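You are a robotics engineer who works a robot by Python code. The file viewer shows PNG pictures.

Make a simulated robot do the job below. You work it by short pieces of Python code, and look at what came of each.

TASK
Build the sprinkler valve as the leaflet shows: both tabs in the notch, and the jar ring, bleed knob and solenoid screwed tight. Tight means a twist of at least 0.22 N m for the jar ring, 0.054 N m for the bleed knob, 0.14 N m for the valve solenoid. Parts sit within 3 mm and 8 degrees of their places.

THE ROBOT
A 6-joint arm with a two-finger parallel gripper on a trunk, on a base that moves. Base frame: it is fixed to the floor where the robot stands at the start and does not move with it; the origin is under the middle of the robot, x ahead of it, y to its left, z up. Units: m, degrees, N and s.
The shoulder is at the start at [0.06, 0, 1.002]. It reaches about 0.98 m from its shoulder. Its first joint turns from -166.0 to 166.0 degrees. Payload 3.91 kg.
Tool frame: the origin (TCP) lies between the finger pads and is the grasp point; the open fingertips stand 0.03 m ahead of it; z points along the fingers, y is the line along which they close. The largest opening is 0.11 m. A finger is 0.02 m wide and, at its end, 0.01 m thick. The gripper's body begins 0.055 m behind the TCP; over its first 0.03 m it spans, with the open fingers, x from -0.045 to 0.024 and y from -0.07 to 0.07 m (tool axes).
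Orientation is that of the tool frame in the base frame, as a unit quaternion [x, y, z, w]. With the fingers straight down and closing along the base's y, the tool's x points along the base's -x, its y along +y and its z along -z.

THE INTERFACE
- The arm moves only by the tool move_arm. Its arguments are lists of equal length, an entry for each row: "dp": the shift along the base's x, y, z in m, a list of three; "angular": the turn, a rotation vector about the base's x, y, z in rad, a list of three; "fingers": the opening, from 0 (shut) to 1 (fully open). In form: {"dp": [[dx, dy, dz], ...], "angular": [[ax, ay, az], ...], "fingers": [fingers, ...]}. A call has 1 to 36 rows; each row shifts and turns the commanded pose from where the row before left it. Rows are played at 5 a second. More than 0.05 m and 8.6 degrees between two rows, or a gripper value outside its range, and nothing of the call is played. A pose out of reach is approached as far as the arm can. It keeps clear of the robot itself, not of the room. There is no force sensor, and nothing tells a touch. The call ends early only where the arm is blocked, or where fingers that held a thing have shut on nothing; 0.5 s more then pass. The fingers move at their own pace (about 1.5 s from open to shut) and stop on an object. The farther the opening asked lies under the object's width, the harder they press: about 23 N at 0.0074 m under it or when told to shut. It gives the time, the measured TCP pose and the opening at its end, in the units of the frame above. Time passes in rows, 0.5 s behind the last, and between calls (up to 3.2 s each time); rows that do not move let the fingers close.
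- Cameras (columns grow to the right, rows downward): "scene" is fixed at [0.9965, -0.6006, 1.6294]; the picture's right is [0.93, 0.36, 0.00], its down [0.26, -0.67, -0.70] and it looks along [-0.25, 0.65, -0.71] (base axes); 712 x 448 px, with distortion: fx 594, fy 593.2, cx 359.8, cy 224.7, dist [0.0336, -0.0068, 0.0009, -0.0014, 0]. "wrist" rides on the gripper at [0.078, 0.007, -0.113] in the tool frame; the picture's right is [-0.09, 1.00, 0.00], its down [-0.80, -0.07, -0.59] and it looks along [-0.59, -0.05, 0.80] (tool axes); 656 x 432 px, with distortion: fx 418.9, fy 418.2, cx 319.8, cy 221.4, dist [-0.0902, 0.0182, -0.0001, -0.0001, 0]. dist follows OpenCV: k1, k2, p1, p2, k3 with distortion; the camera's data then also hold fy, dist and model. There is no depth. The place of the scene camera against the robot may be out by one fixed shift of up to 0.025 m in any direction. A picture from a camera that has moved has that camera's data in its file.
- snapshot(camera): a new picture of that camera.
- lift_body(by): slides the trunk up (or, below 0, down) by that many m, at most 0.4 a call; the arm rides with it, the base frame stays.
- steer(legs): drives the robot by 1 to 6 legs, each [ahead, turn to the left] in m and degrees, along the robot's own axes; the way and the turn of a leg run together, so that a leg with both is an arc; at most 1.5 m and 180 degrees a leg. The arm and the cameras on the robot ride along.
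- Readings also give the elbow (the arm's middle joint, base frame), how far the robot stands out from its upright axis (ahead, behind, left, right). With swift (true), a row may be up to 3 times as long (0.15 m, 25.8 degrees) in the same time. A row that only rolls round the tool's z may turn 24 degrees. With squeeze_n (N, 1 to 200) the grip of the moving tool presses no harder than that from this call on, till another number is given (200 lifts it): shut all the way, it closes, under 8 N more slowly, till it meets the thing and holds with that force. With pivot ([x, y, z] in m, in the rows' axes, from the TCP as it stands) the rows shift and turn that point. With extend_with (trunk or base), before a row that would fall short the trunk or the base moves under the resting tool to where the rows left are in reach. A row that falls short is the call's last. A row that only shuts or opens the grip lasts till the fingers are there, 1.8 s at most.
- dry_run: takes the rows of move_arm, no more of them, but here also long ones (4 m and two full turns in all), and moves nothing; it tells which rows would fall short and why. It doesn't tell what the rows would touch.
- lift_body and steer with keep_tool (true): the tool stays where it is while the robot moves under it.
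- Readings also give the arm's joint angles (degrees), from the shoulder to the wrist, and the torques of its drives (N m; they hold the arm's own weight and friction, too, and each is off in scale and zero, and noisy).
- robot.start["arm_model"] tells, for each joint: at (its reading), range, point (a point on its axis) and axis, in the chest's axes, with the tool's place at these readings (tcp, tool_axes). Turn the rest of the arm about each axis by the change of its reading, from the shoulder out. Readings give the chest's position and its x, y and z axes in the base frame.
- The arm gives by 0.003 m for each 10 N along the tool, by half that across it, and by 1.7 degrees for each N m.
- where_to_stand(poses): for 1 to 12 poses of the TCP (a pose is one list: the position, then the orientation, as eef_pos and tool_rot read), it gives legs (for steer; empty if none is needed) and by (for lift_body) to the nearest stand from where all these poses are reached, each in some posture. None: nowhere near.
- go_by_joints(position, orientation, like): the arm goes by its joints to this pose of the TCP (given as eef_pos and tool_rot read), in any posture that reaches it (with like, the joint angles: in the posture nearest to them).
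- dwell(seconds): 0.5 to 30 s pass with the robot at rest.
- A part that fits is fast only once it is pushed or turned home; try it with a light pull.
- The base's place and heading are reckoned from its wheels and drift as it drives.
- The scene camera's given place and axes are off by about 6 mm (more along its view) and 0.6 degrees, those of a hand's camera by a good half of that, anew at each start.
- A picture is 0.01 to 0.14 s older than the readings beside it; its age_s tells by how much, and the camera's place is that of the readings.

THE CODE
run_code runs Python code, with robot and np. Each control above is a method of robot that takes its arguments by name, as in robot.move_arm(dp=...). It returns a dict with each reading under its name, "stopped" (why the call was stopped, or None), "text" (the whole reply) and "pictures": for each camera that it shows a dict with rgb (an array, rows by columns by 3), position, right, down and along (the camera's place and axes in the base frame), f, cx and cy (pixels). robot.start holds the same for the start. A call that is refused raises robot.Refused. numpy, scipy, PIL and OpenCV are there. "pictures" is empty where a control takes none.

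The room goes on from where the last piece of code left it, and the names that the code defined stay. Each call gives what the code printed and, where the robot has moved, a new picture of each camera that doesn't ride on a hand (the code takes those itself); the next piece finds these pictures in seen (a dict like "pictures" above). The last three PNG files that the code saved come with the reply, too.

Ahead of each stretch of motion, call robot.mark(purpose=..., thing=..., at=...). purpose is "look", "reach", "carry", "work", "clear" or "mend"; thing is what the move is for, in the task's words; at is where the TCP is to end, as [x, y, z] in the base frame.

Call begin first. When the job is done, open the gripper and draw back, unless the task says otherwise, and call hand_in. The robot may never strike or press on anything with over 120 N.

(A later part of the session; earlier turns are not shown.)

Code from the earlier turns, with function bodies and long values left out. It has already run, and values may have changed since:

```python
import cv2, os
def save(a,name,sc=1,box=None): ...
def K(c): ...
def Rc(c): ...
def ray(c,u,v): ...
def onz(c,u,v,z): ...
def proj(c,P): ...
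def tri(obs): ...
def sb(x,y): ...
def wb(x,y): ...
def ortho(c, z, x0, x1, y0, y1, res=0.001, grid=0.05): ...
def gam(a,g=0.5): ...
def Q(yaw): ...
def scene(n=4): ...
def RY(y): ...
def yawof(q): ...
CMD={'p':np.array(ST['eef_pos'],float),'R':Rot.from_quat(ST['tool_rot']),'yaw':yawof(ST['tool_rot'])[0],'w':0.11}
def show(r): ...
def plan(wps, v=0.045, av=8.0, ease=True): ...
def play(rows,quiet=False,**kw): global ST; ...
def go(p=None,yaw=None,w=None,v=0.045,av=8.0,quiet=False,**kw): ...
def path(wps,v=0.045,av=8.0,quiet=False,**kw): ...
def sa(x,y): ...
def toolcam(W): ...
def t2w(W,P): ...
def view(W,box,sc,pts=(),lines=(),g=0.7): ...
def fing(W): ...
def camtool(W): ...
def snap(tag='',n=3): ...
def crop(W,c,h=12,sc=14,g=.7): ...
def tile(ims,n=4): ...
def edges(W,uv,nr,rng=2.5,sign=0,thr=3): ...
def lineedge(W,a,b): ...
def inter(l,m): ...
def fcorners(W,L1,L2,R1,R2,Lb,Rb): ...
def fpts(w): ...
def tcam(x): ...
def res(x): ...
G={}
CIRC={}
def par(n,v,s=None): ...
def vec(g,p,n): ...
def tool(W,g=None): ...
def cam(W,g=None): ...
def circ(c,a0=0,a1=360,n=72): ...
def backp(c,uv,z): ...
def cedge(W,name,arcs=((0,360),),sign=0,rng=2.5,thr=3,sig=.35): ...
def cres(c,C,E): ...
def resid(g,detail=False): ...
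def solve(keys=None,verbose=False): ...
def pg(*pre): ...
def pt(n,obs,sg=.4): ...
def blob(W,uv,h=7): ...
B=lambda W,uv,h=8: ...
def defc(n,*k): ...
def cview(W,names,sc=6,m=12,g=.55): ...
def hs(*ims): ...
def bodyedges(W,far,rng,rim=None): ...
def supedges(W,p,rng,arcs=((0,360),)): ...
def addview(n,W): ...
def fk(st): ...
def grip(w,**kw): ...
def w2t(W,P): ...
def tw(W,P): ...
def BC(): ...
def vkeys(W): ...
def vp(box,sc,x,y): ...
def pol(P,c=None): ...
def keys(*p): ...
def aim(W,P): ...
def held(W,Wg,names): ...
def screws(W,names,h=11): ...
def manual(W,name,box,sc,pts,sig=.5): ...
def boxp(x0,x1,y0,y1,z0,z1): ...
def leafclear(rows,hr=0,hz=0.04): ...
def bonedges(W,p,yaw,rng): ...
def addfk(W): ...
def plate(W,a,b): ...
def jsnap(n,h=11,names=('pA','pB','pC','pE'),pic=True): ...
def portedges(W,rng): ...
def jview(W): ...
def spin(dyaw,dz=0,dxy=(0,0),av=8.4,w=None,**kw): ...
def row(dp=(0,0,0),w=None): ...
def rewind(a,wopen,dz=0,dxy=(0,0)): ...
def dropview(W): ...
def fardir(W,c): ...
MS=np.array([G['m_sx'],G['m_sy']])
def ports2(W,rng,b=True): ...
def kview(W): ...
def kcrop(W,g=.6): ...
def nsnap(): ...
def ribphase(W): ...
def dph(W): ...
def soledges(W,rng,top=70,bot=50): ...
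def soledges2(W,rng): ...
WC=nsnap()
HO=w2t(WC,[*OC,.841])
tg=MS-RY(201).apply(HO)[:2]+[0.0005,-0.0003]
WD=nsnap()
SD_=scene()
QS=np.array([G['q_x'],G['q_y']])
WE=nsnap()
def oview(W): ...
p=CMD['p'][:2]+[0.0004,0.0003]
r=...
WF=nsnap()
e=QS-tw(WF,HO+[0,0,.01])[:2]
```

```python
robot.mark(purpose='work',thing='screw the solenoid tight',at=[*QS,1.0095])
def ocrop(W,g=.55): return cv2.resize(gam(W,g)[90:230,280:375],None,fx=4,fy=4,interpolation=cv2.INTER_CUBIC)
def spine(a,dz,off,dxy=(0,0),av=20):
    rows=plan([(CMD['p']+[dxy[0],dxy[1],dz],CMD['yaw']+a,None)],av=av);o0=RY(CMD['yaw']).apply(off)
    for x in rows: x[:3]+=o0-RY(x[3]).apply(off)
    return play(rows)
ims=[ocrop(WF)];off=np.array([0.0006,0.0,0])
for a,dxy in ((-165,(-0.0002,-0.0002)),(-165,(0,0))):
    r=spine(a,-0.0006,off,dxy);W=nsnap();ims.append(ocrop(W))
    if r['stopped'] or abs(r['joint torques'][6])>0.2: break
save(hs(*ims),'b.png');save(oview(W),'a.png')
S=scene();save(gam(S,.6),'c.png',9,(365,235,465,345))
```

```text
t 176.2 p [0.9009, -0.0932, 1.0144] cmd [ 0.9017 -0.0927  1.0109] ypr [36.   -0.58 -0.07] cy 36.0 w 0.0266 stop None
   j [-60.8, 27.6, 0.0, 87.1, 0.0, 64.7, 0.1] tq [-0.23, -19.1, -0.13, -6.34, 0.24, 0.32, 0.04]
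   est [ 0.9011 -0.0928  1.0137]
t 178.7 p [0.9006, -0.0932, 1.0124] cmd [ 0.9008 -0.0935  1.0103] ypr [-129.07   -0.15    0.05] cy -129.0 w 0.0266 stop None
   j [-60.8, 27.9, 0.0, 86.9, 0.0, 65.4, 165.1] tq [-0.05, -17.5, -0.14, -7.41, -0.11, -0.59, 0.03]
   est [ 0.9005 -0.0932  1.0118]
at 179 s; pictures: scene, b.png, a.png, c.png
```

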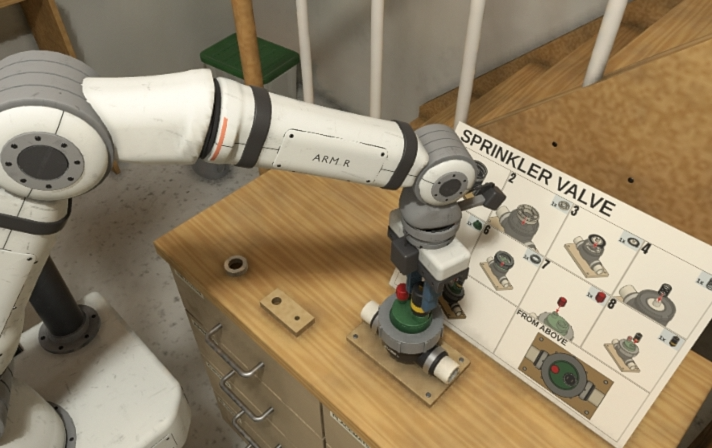

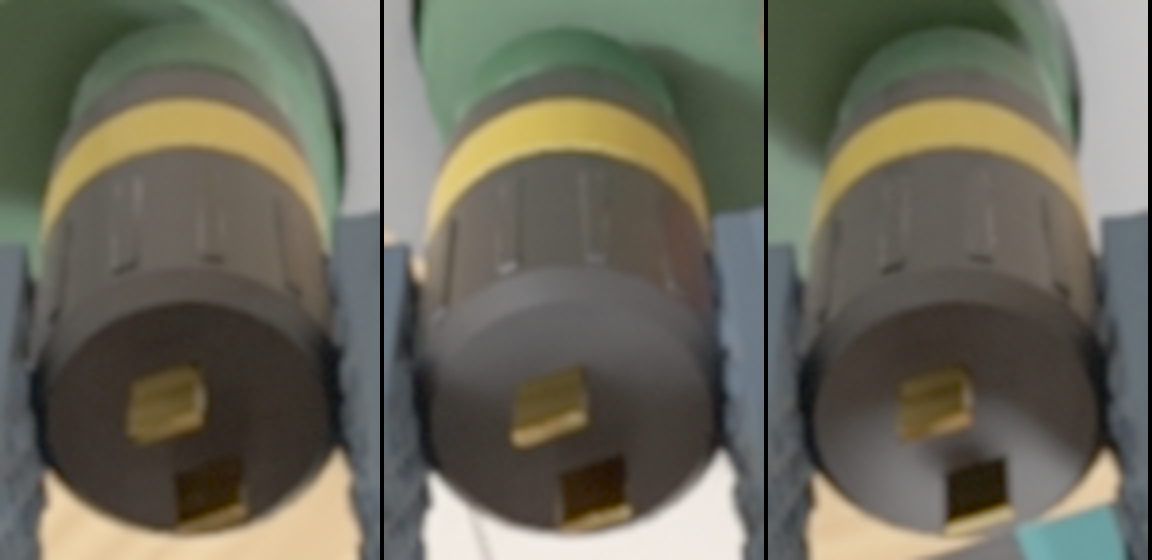

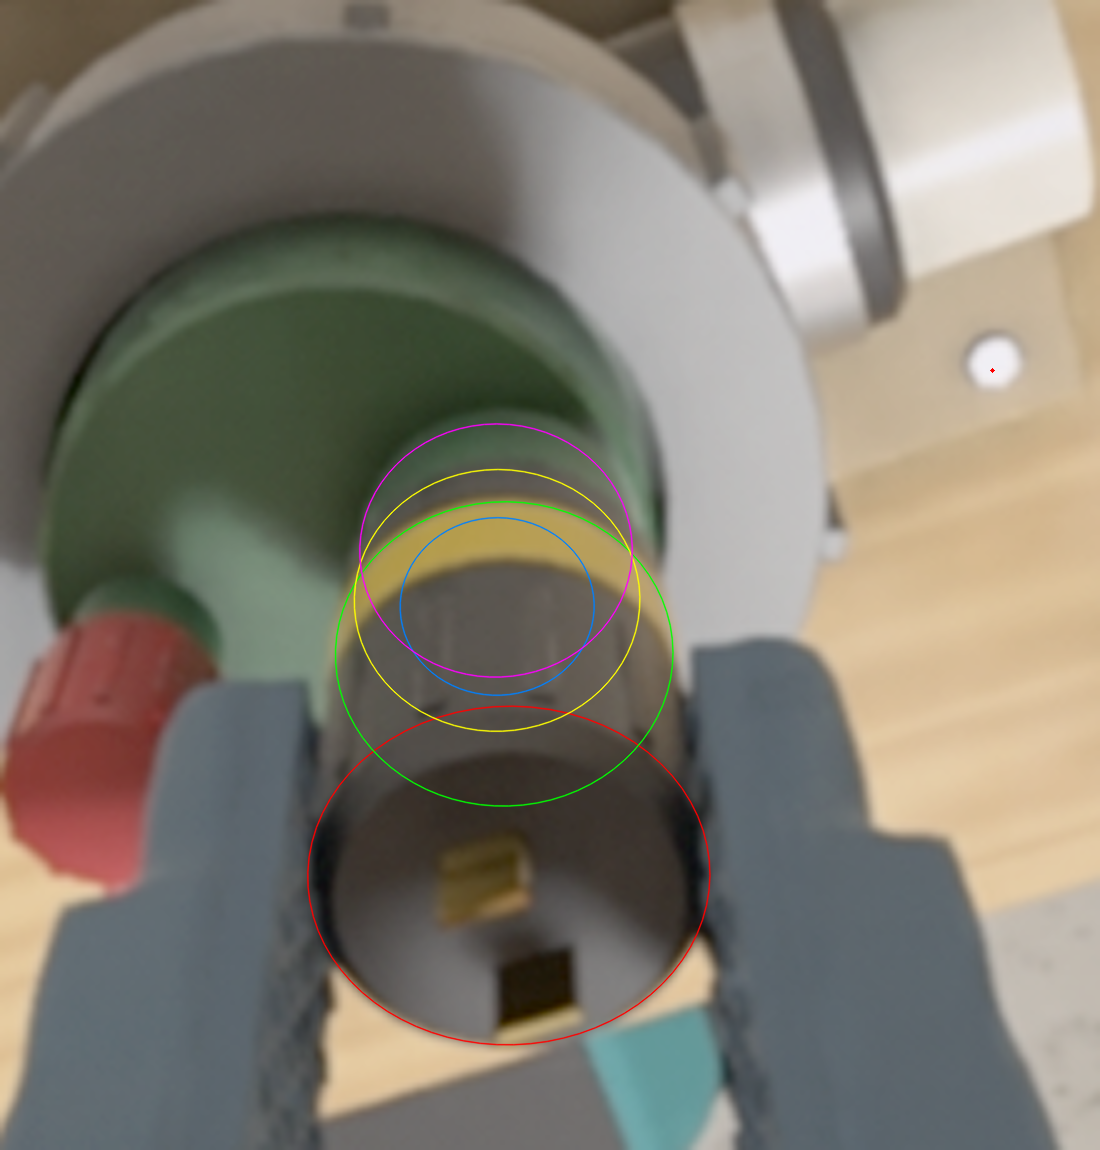

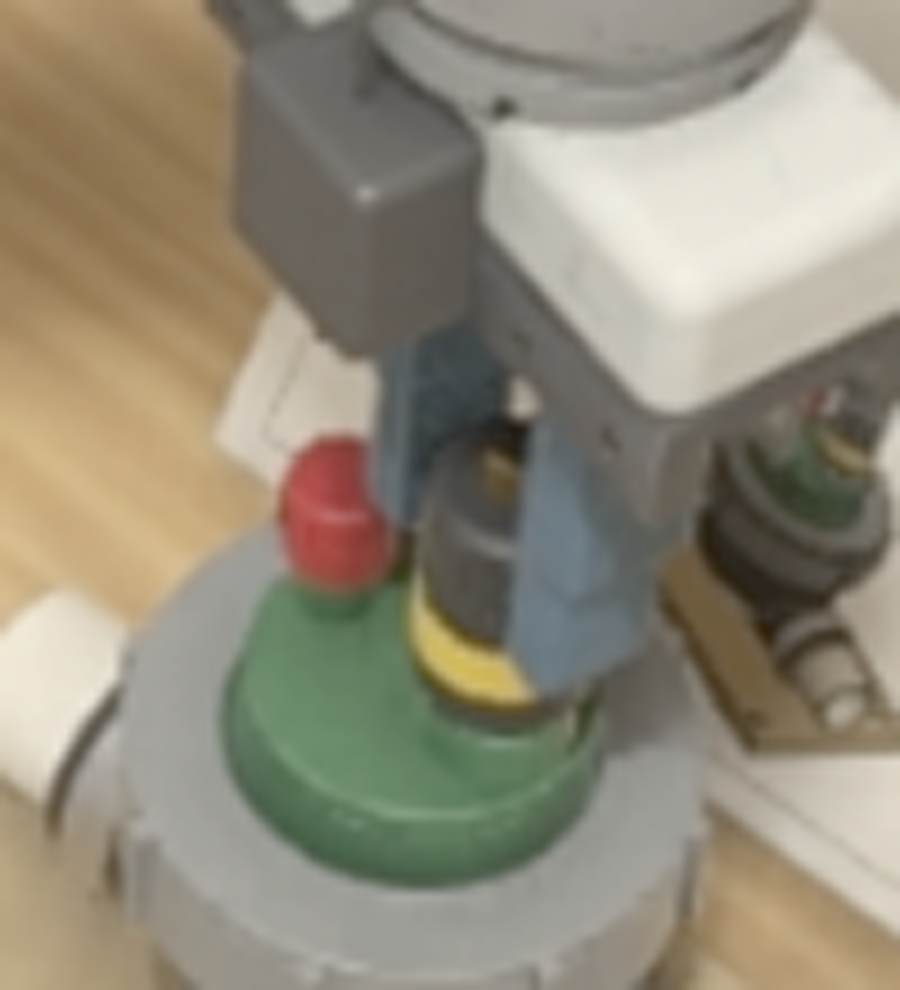

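```python
robot.mark(purpose='work',thing='valve solenoid',at=[0.901,-0.093,1.0105])
r=rewind(330,0.040,0.0015,(0.0002,0.0004))
r=grip(0,squeeze_n=24)
W0=robot.snapshot(camera='wrist')['pictures']['wrist']
r=spin(-330,-0.0014,av=22)
W1=robot.snapshot(camera='wrist')['pictures']['wrist']
print(r['joint torques'],r['width'],CMD['p'])
from PIL import Image
Image.fromarray(np.hstack([gam(W0['rgb'],.7),gam(W1['rgb'],.7)]).astype(np.uint8)).save('a.png')
```

```text
t 183.1 p [0.8996, -0.0931, 1.0109] cmd [ 0.901  -0.0931  1.0118] ypr [-158.57   -0.3    -0.29] cy 201.0 w 0.04 stop None
   j [-60.7, 27.9, 0.0, 86.9, 0.3, 65.3, -165.6] tq [-0.77, -21.42, -0.03, -7.78, 0.0, -0.12, 0.05]
t 183.8 p [0.8994, -0.093, 1.0107] cmd [ 0.901  -0.0931  1.0118] ypr [-158.57   -0.32   -0.18] cy 201.0 w 0.0267 stop None
   j [-60.7, 27.9, 0.0, 87.0, 0.2, 65.3, -165.5] tq [0.34, -20.91, -0.14, -7.87, 0.03, 0.05, -0.04]
t 187.6 p [0.8997, -0.0925, 1.0106] cmd [ 0.901  -0.0931  1.0104] ypr [-128.67   -0.41    0.31] cy -129.0 w 0.0267 stop None
   j [-60.9, 28.0, 0.0, 87.0, -0.3, 65.3, 165.0] tq [-0.37, -21.85, -0.18, -9.52, -0.03, -0.14, 0.06]
[-0.37, -21.85, -0.18, -9.52, -0.03, -0.14, 0.06] 0.0267 [ 0.901  -0.0931  1.0104]
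at 188 s; pictures: scene, a.png
```

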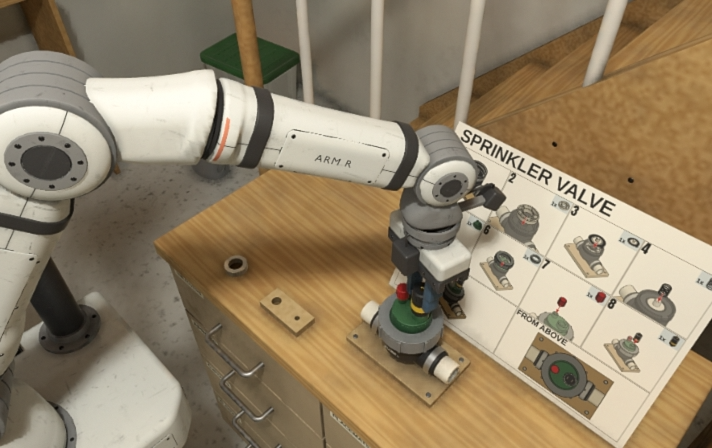

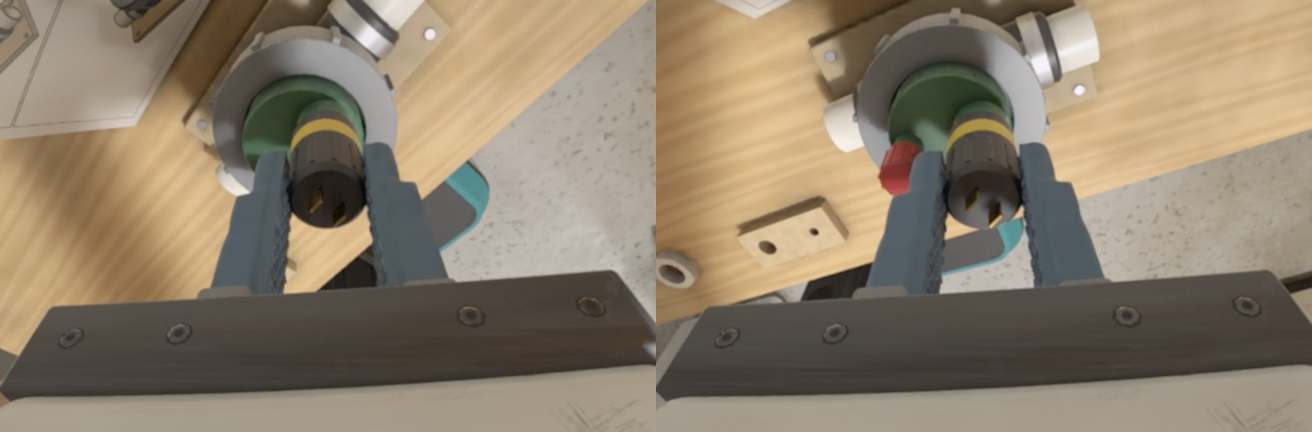

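```python
import cv2
def cr(W,box=(250,80,410,250),s=4): 
    x0,y0,x1,y1=box
    return cv2.resize(gam(W['rgb'],.6)[y0:y1,x0:x1].astype(np.uint8),None,fx=s,fy=s,interpolation=cv2.INTER_CUBIC)
Image.fromarray(np.hstack([cr(W0),cr(W1)])).save('a.png')
save(gam(scene(),.6),'c.png',9,(365,235,465,345))
```

```text
at 188 s; pictures: a.png, c.png
```

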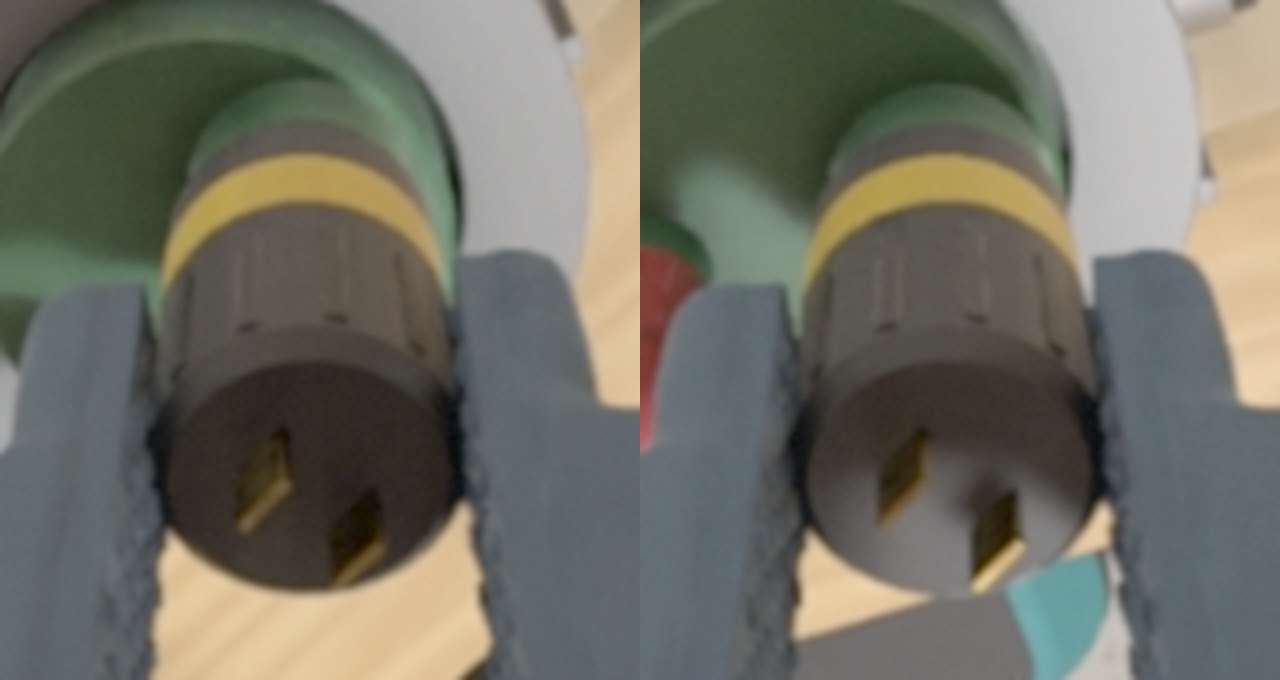

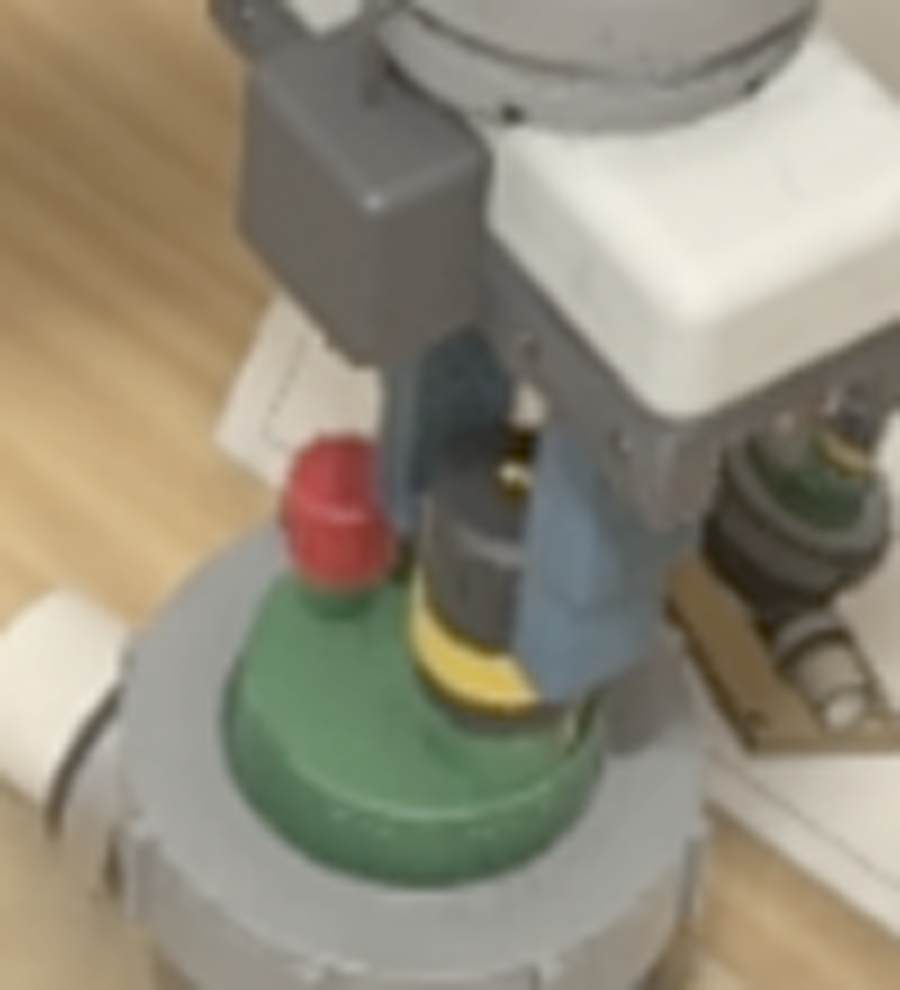

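```python
robot.mark(purpose='work',thing='valve solenoid',at=[0.901,-0.093,1.009])
r=rewind(330,0.040)
r=grip(0,squeeze_n=24)
W2=robot.snapshot(camera='wrist')['pictures']['wrist']
r=spin(-330,-0.0014,av=22)
W3=robot.snapshot(camera='wrist')['pictures']['wrist']
print(r['joint torques'],r['width'],CMD['p'])
Image.fromarray(np.hstack([cr(W2),cr(W3)])).save('a.png')
save(gam(scene(),.6),'c.png',9,(365,235,465,345))
```

```text
t 191.9 p [0.8992, -0.0929, 1.0111] cmd [ 0.901  -0.0931  1.0104] ypr [-158.44   -0.02    0.11] cy 201.0 w 0.0399 stop None
   j [-60.9, 27.9, 0.0, 87.1, -0.1, 65.2, -165.3] tq [0.4, -21.13, -0.27, -8.16, 0.13, -0.04, 0.04]
t 192.6 p [0.8994, -0.0928, 1.011] cmd [ 0.901  -0.0931  1.0104] ypr [-158.44   -0.02    0.11] cy 201.0 w 0.0266 stop None
   j [-60.9, 27.9, 0.0, 87.1, -0.1, 65.1, -165.3] tq [-0.19, -20.65, 0.18, -7.99, -0.01, -0.07, 0.04]
t 196.2 p [0.9007, -0.0932, 1.0092] cmd [ 0.901  -0.0931  1.009 ] ypr [-128.92   -0.21   -0.1 ] cy -129.0 w 0.0266 stop None
   j [-60.8, 28.0, 0.0, 87.1, -0.1, 65.1, 165.0] tq [0.05, -22.06, -0.13, -9.0, -0.08, -0.25, 0.0]
[0.05, -22.06, -0.13, -9.0, -0.08, -0.25, 0.0] 0.0266 [ 0.901  -0.0931  1.009 ]
at 196 s; pictures: scene, a.png, c.png
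```

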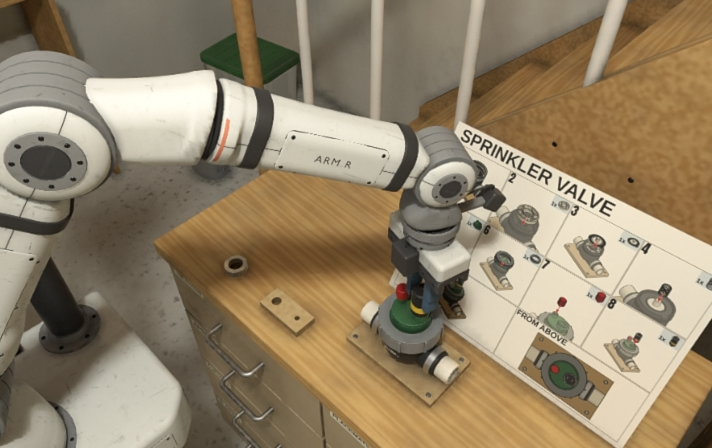

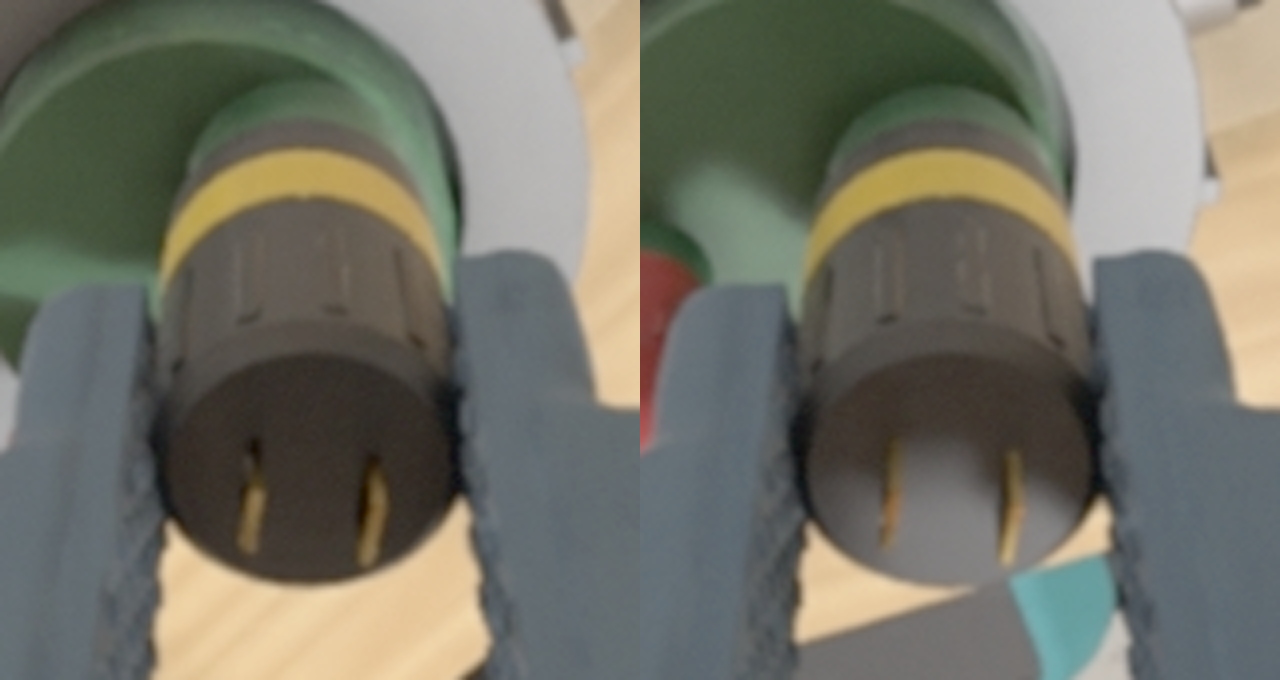

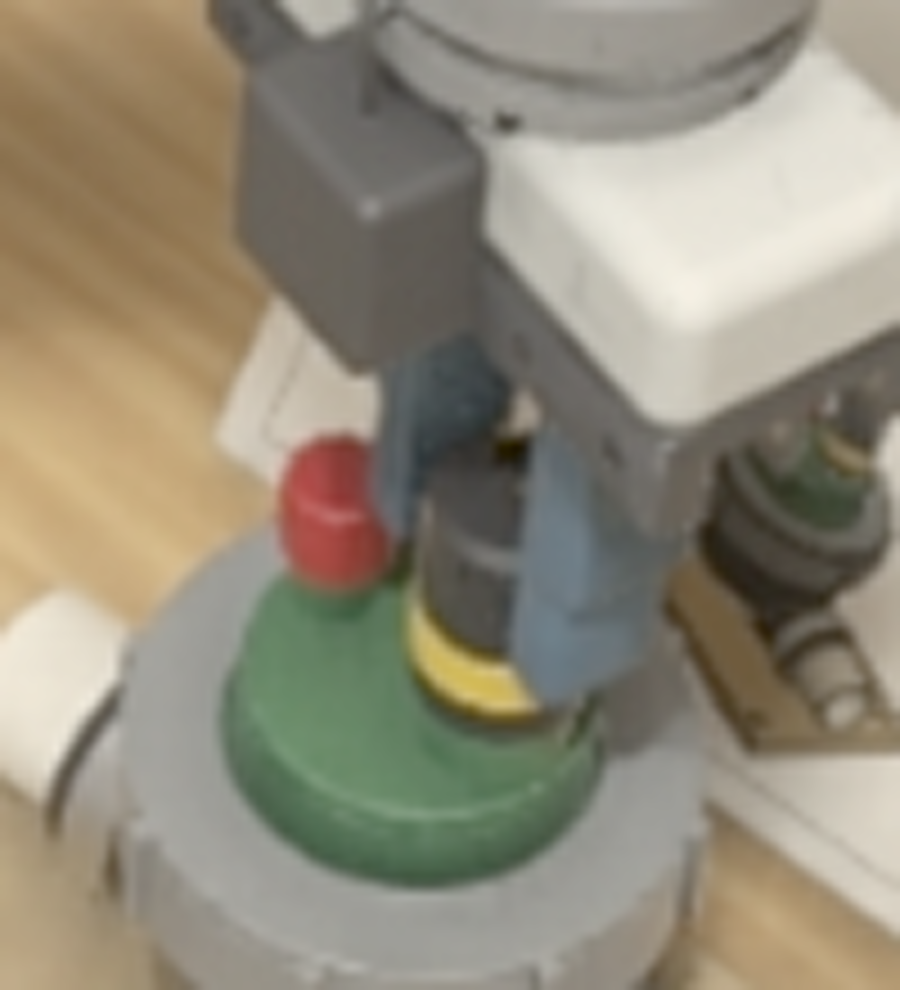

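```python
robot.mark(purpose='work',thing='valve solenoid',at=[0.901,-0.093,1.0087])
r=rewind(180,0.040)
r=grip(0,squeeze_n=24)
W4=robot.snapshot(camera='wrist')['pictures']['wrist']
r=spin(-84,-0.0003,av=16)
W5=robot.snapshot(camera='wrist')['pictures']['wrist']
print(r['joint torques'],r['width'],CMD['p'])
print([robot.snapshot(camera='wrist').get('joint torques') for i in range(3)])
Image.fromarray(np.hstack([cr(W4),cr(W5)])).save('a.png')
save(gam(scene(),.6),'c.png',9,(365,235,465,345))
```

```text
t 199.2 p [0.901, -0.0936, 1.0092] cmd [ 0.901  -0.0931  1.009 ] ypr [51.34 -0.15  0.05] cy 51.0 w 0.0404 stop None
   j [-60.8, 27.9, 0.0, 87.4, 0.0, 64.7, -15.3] tq [-0.43, -20.43, -0.05, -8.3, 0.2, 0.0, 0.0]
t 200.0 p [0.901, -0.0932, 1.0088] cmd [ 0.901  -0.0931  1.009 ] ypr [51.44 -0.   -0.26] cy 51.0 w 0.0265 stop None
   j [-60.9, 27.9, 0.0, 87.3, -0.2, 64.7, -15.2] tq [-0.04, -20.98, -0.06, -7.69, 0.07, -0.04, 0.08]
t 202.2 p [0.9009, -0.0948, 1.0085] cmd [ 0.901  -0.0931  1.0087] ypr [-32.52   0.     0.  ] cy -33.0 w 0.0265 stop None
   j [-60.9, 28.0, 0.0, 87.3, 0.0, 64.8, 68.7] tq [0.19, -20.44, 0.14, -7.95, 0.14, 0.0, 0.1]
[0.19, -20.44, 0.14, -7.95, 0.14, 0.0, 0.1] 0.0265 [ 0.901  -0.0931  1.0087]
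[None, None, None]
at 202 s; pictures: scene, a.png, c.png
```

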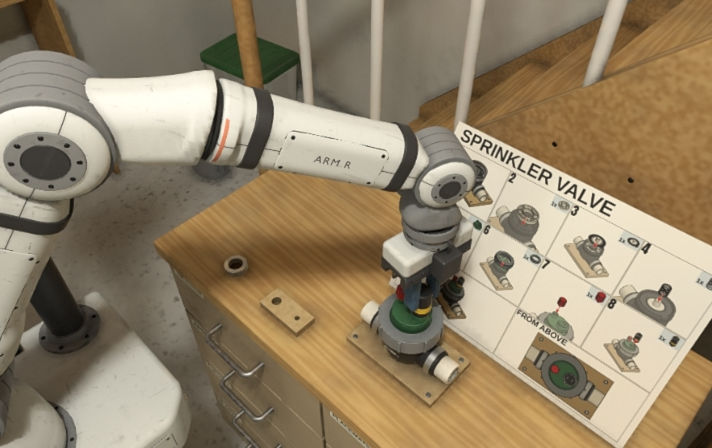

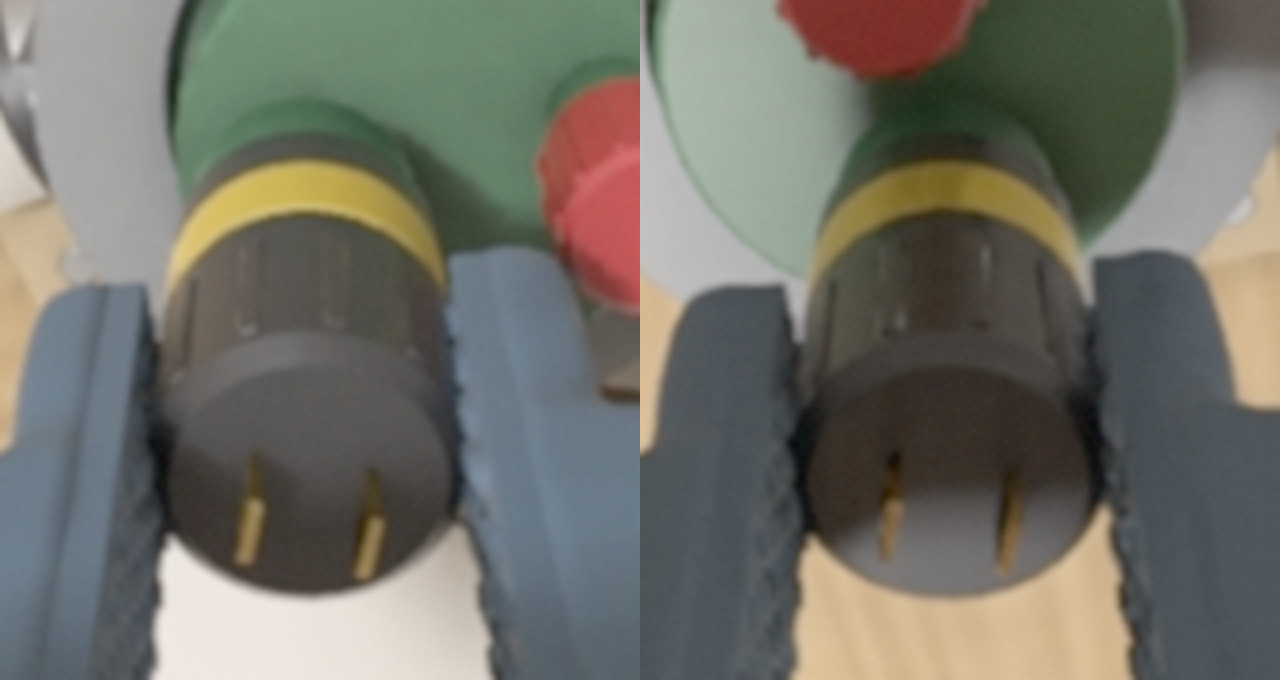

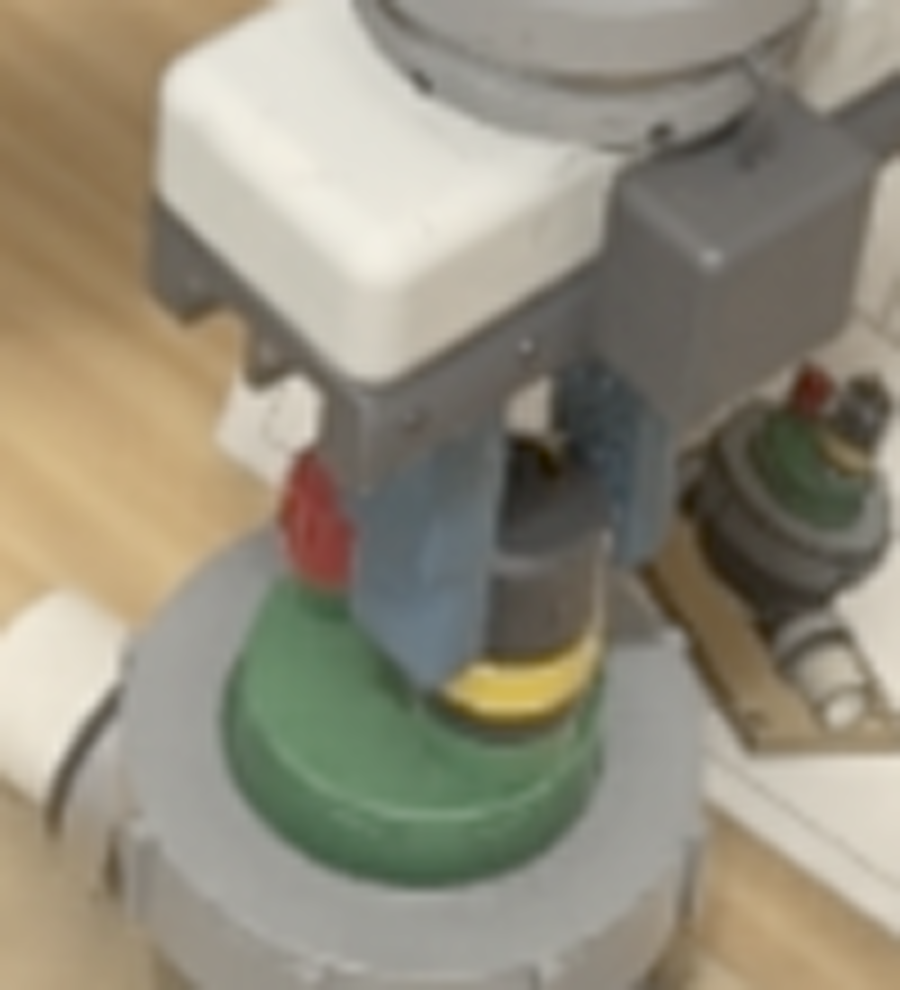

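```python
Ws=[W5]
for i in range(4):
    r=spin(-7,0,av=7)
    Ws.append(robot.snapshot(camera='wrist')['pictures']['wrist'])
    if r['joint torques'][6]>0.27 or r['stopped']: break
Image.fromarray(np.hstack([cr(W,(270,80,390,250),3) for W in Ws])).save('a.png')
save(gam(scene(),.6),'c.png',9,(365,235,465,345))
```

```text
t 202.8 p [0.901, -0.0947, 1.0085] cmd [ 0.901  -0.0931  1.0087] ypr [-39.15  -0.04  -0.11] cy -40.0 w 0.0265 stop None
   j [-60.9, 28.0, 0.0, 87.2, 0.0, 64.8, 75.2] tq [0.37, -20.71, 0.07, -7.62, 0.3, -0.15, 0.33]
at 203 s; pictures: scene, a.png, c.png
```

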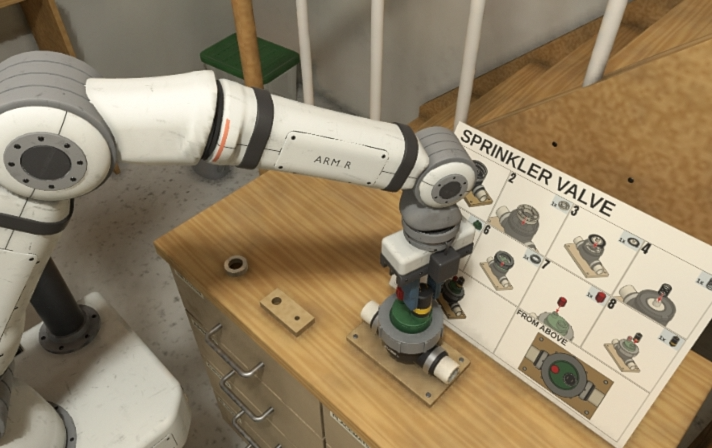

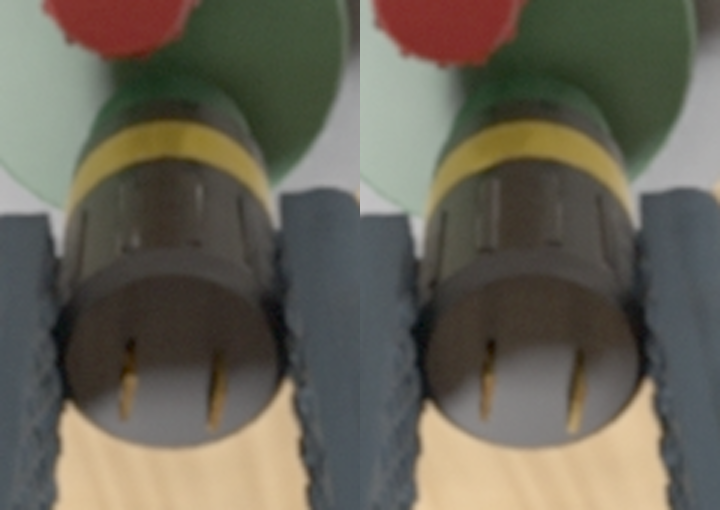

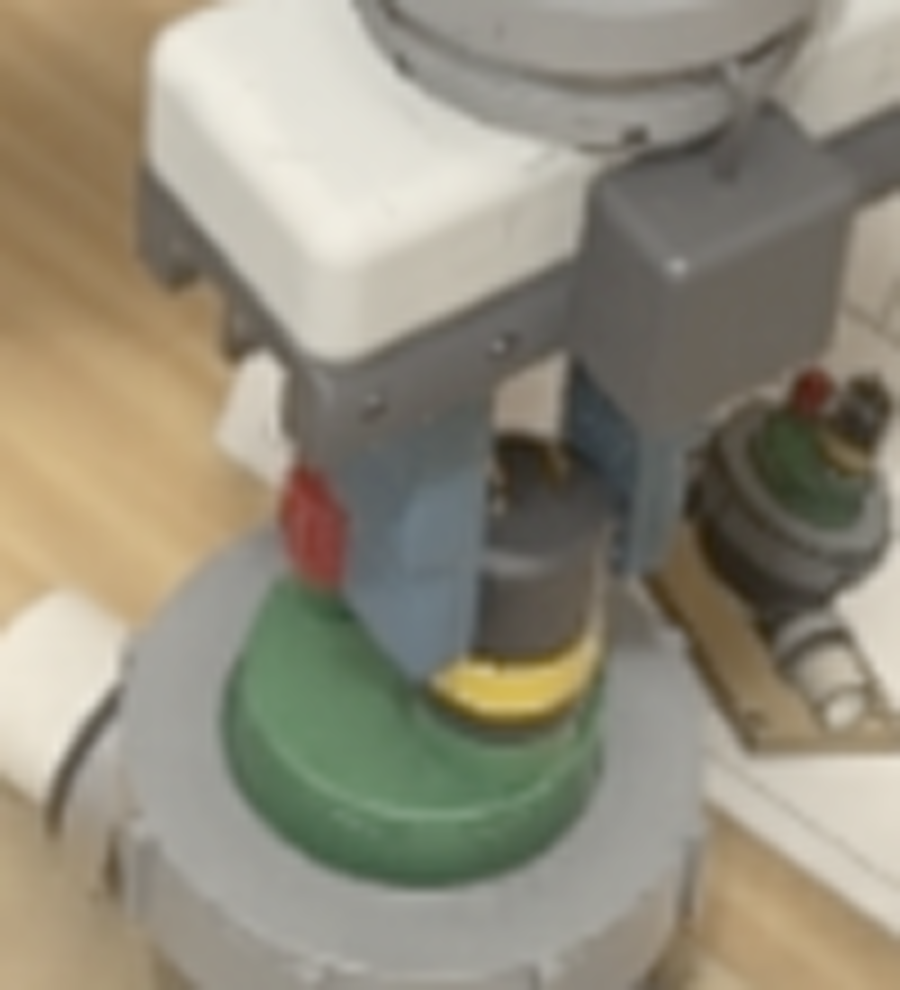

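```python
r=spin(-3,0,av=7)
Ws.append(robot.snapshot(camera='wrist')['pictures']['wrist'])
Image.fromarray(np.hstack([cr(W,(270,80,390,250),4) for W in Ws])).save('a.png')
save(gam(scene(),.6),'c.png',9,(365,235,465,345))
```

```text
t 203.4 p [0.901, -0.0947, 1.0084] cmd [ 0.901  -0.0931  1.0087] ypr [-41.73   0.15   0.07] cy -43.0 w 0.0264 stop None
   j [-60.8, 28.0, 0.0, 87.2, 0.1, 64.7, 77.9] tq [0.0, -20.69, -0.15, -7.89, 0.32, -0.09, 0.4]
at 203 s; pictures: scene, a.png, c.png
```

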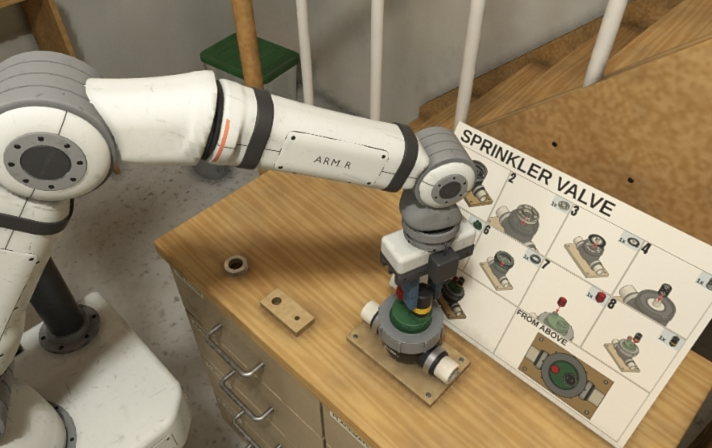

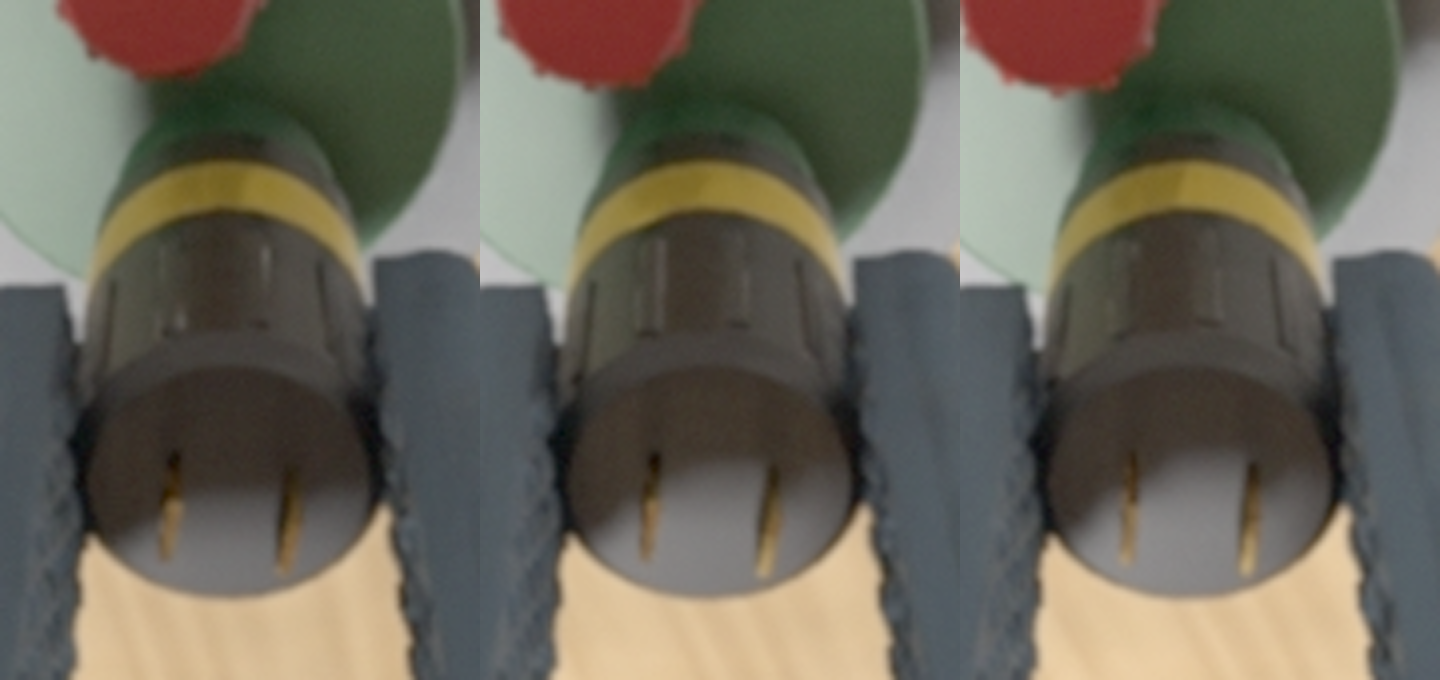

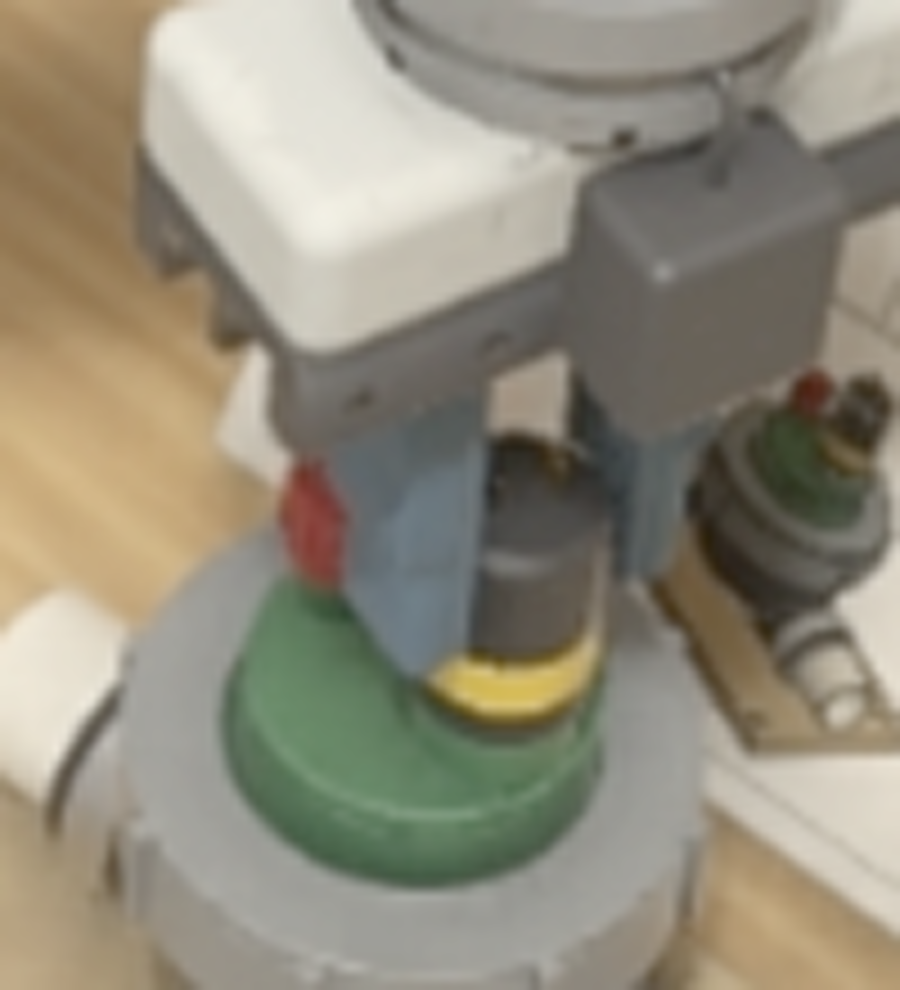

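```python
END=np.array([0.83,-0.16,1.13])
old=dict(CMD)
wps=[(CMD['p']+[0,0,0.06],None,0.06),(END,None,0.07)]
rows=plan(wps,v=[0.02,0.035])
print('leaf clearance',leafclear(rows))
robot.mark(purpose='clear',thing='valve solenoid',at=END.tolist())
r=grip(0.046,squeeze_n=200)
if r['width']>0.04 and not r['stopped']:
    r=path(wps,v=[0.02,0.035])
WF=robot.snapshot(camera='wrist')['pictures']['wrist']
Image.fromarray(cv2.resize(gam(WF['rgb'],.7).astype(np.uint8),None,fx=2,fy=2,interpolation=cv2.INTER_CUBIC)).save('a.png')
save(gam(scene(),.6),'c.png',7,(335,260,485,410))
```

```text
leaf clearance [0.12  0.122 0.123 0.129 0.158 0.186 0.214 0.229]
t 204.1 p [0.9011, -0.0946, 1.0082] cmd [ 0.901  -0.0931  1.0087] ypr [-42.82   0.15   0.06] cy -43.0 w 0.0455 stop None
   j [-60.8, 28.0, 0.0, 87.2, 0.1, 64.7, 78.9] tq [-0.36, -21.17, -0.32, -8.28, 0.04, -0.05, 0.02]
t 206.3 p [0.8303, -0.1616, 1.1274] cmd [ 0.83 -0.16  1.13] ypr [-42.82   0.04   0.11] cy -43.0 w 0.0684 stop None
   j [-59.1, 9.9, 0.0, 94.6, 0.1, 75.3, 77.2] tq [-0.36, -14.56, -0.24, -8.81, 0.03, 0.04, 0.03]
at 206 s; pictures: scene, a.png, c.png
```

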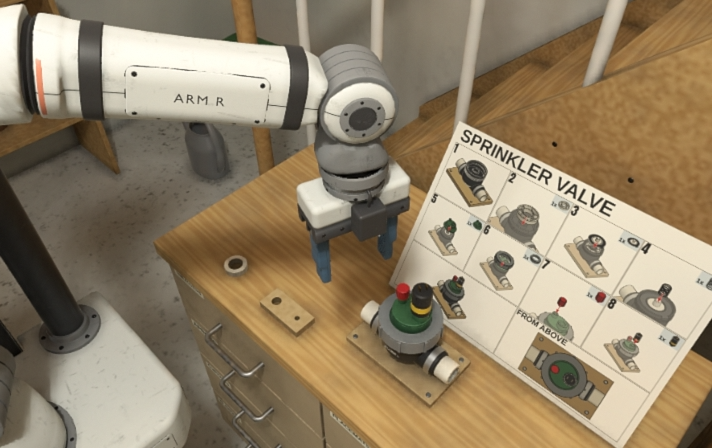

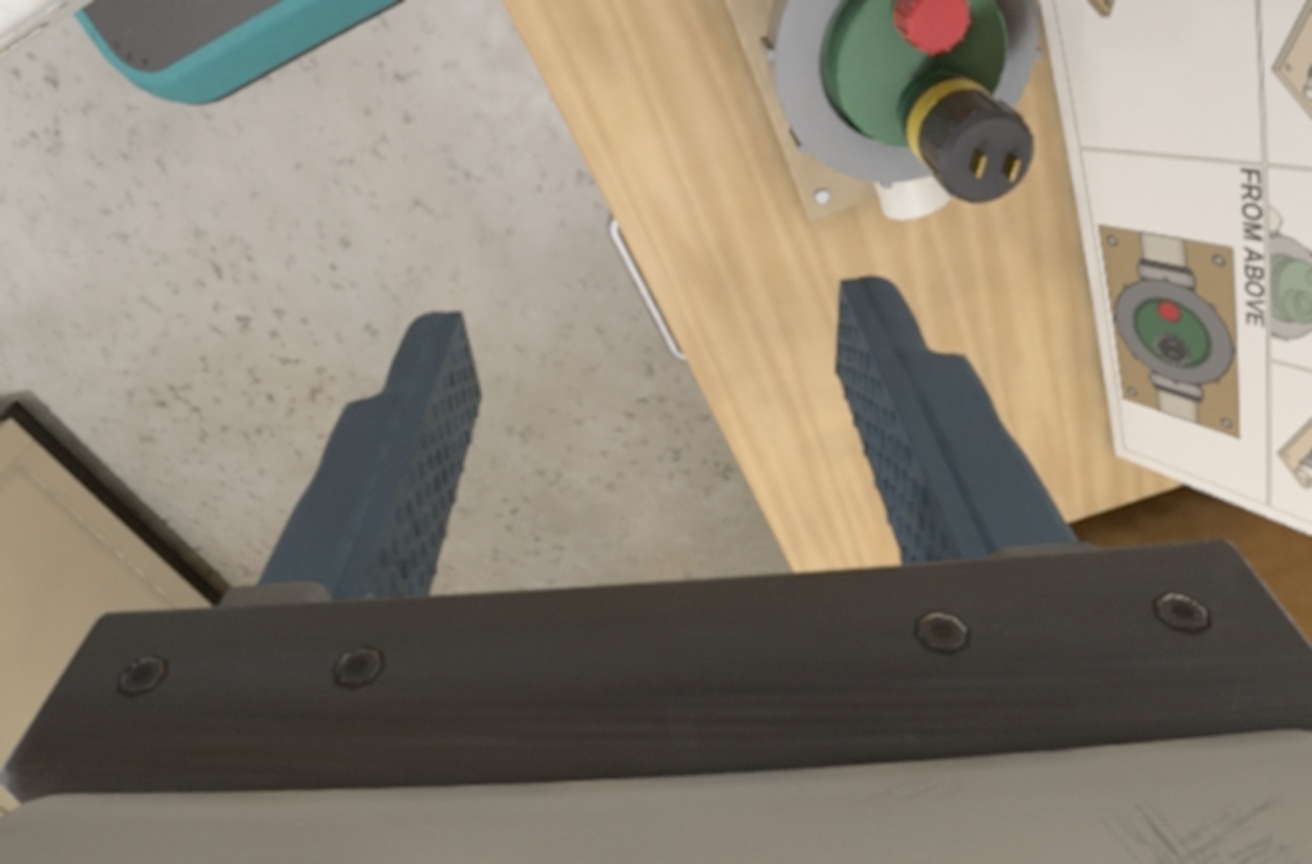

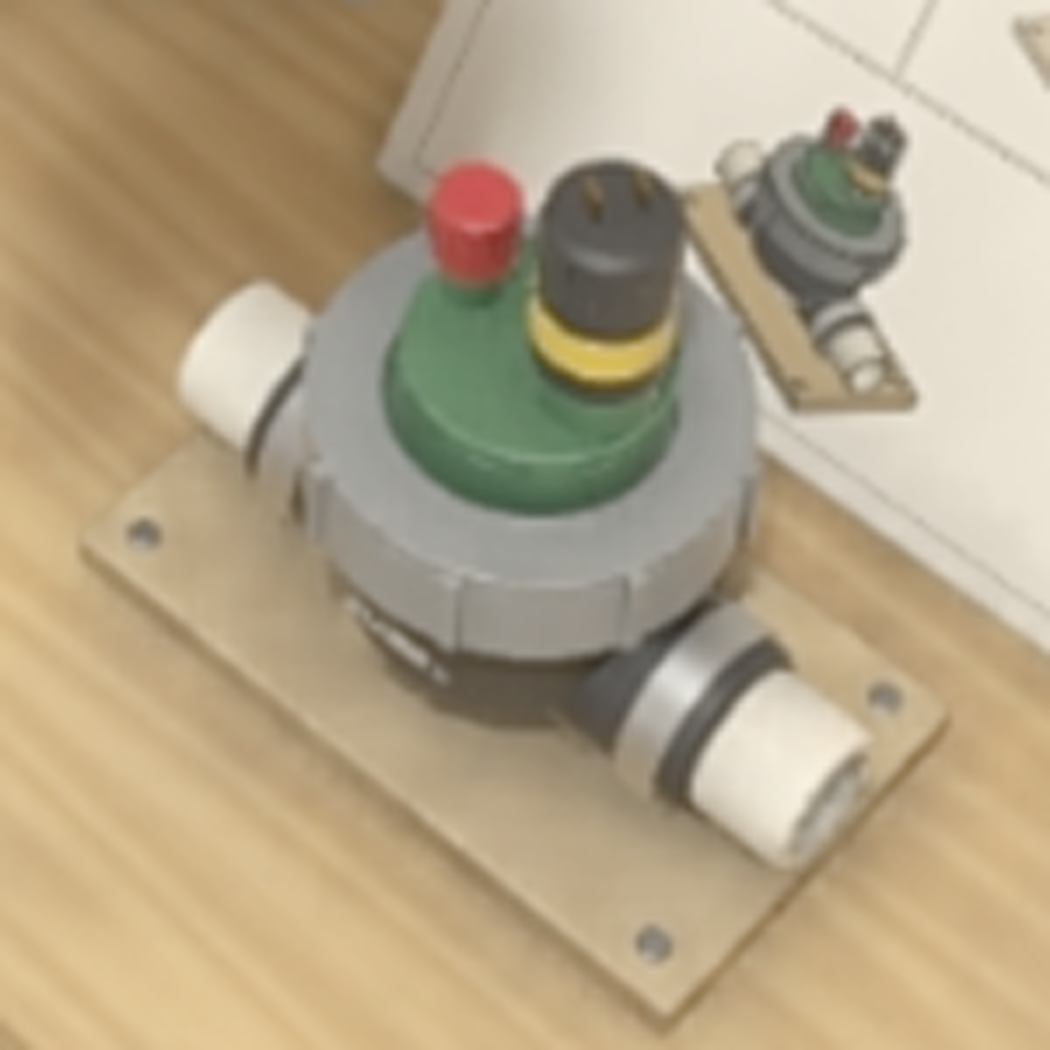

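```python
A=robot.start['pictures']['scene']['rgb'];B=robot.snapshot(camera='scene')['pictures']['scene']['rgb']
up=lambda I: cv2.resize(np.asarray(I)[100:448,130:712].astype(np.uint8),None,fx=2,fy=2,interpolation=cv2.INTER_CUBIC)
Image.fromarray(np.vstack([up(A),up(B)])).save('a.png')
```

```text
at 206 s; pictures: a.png
```

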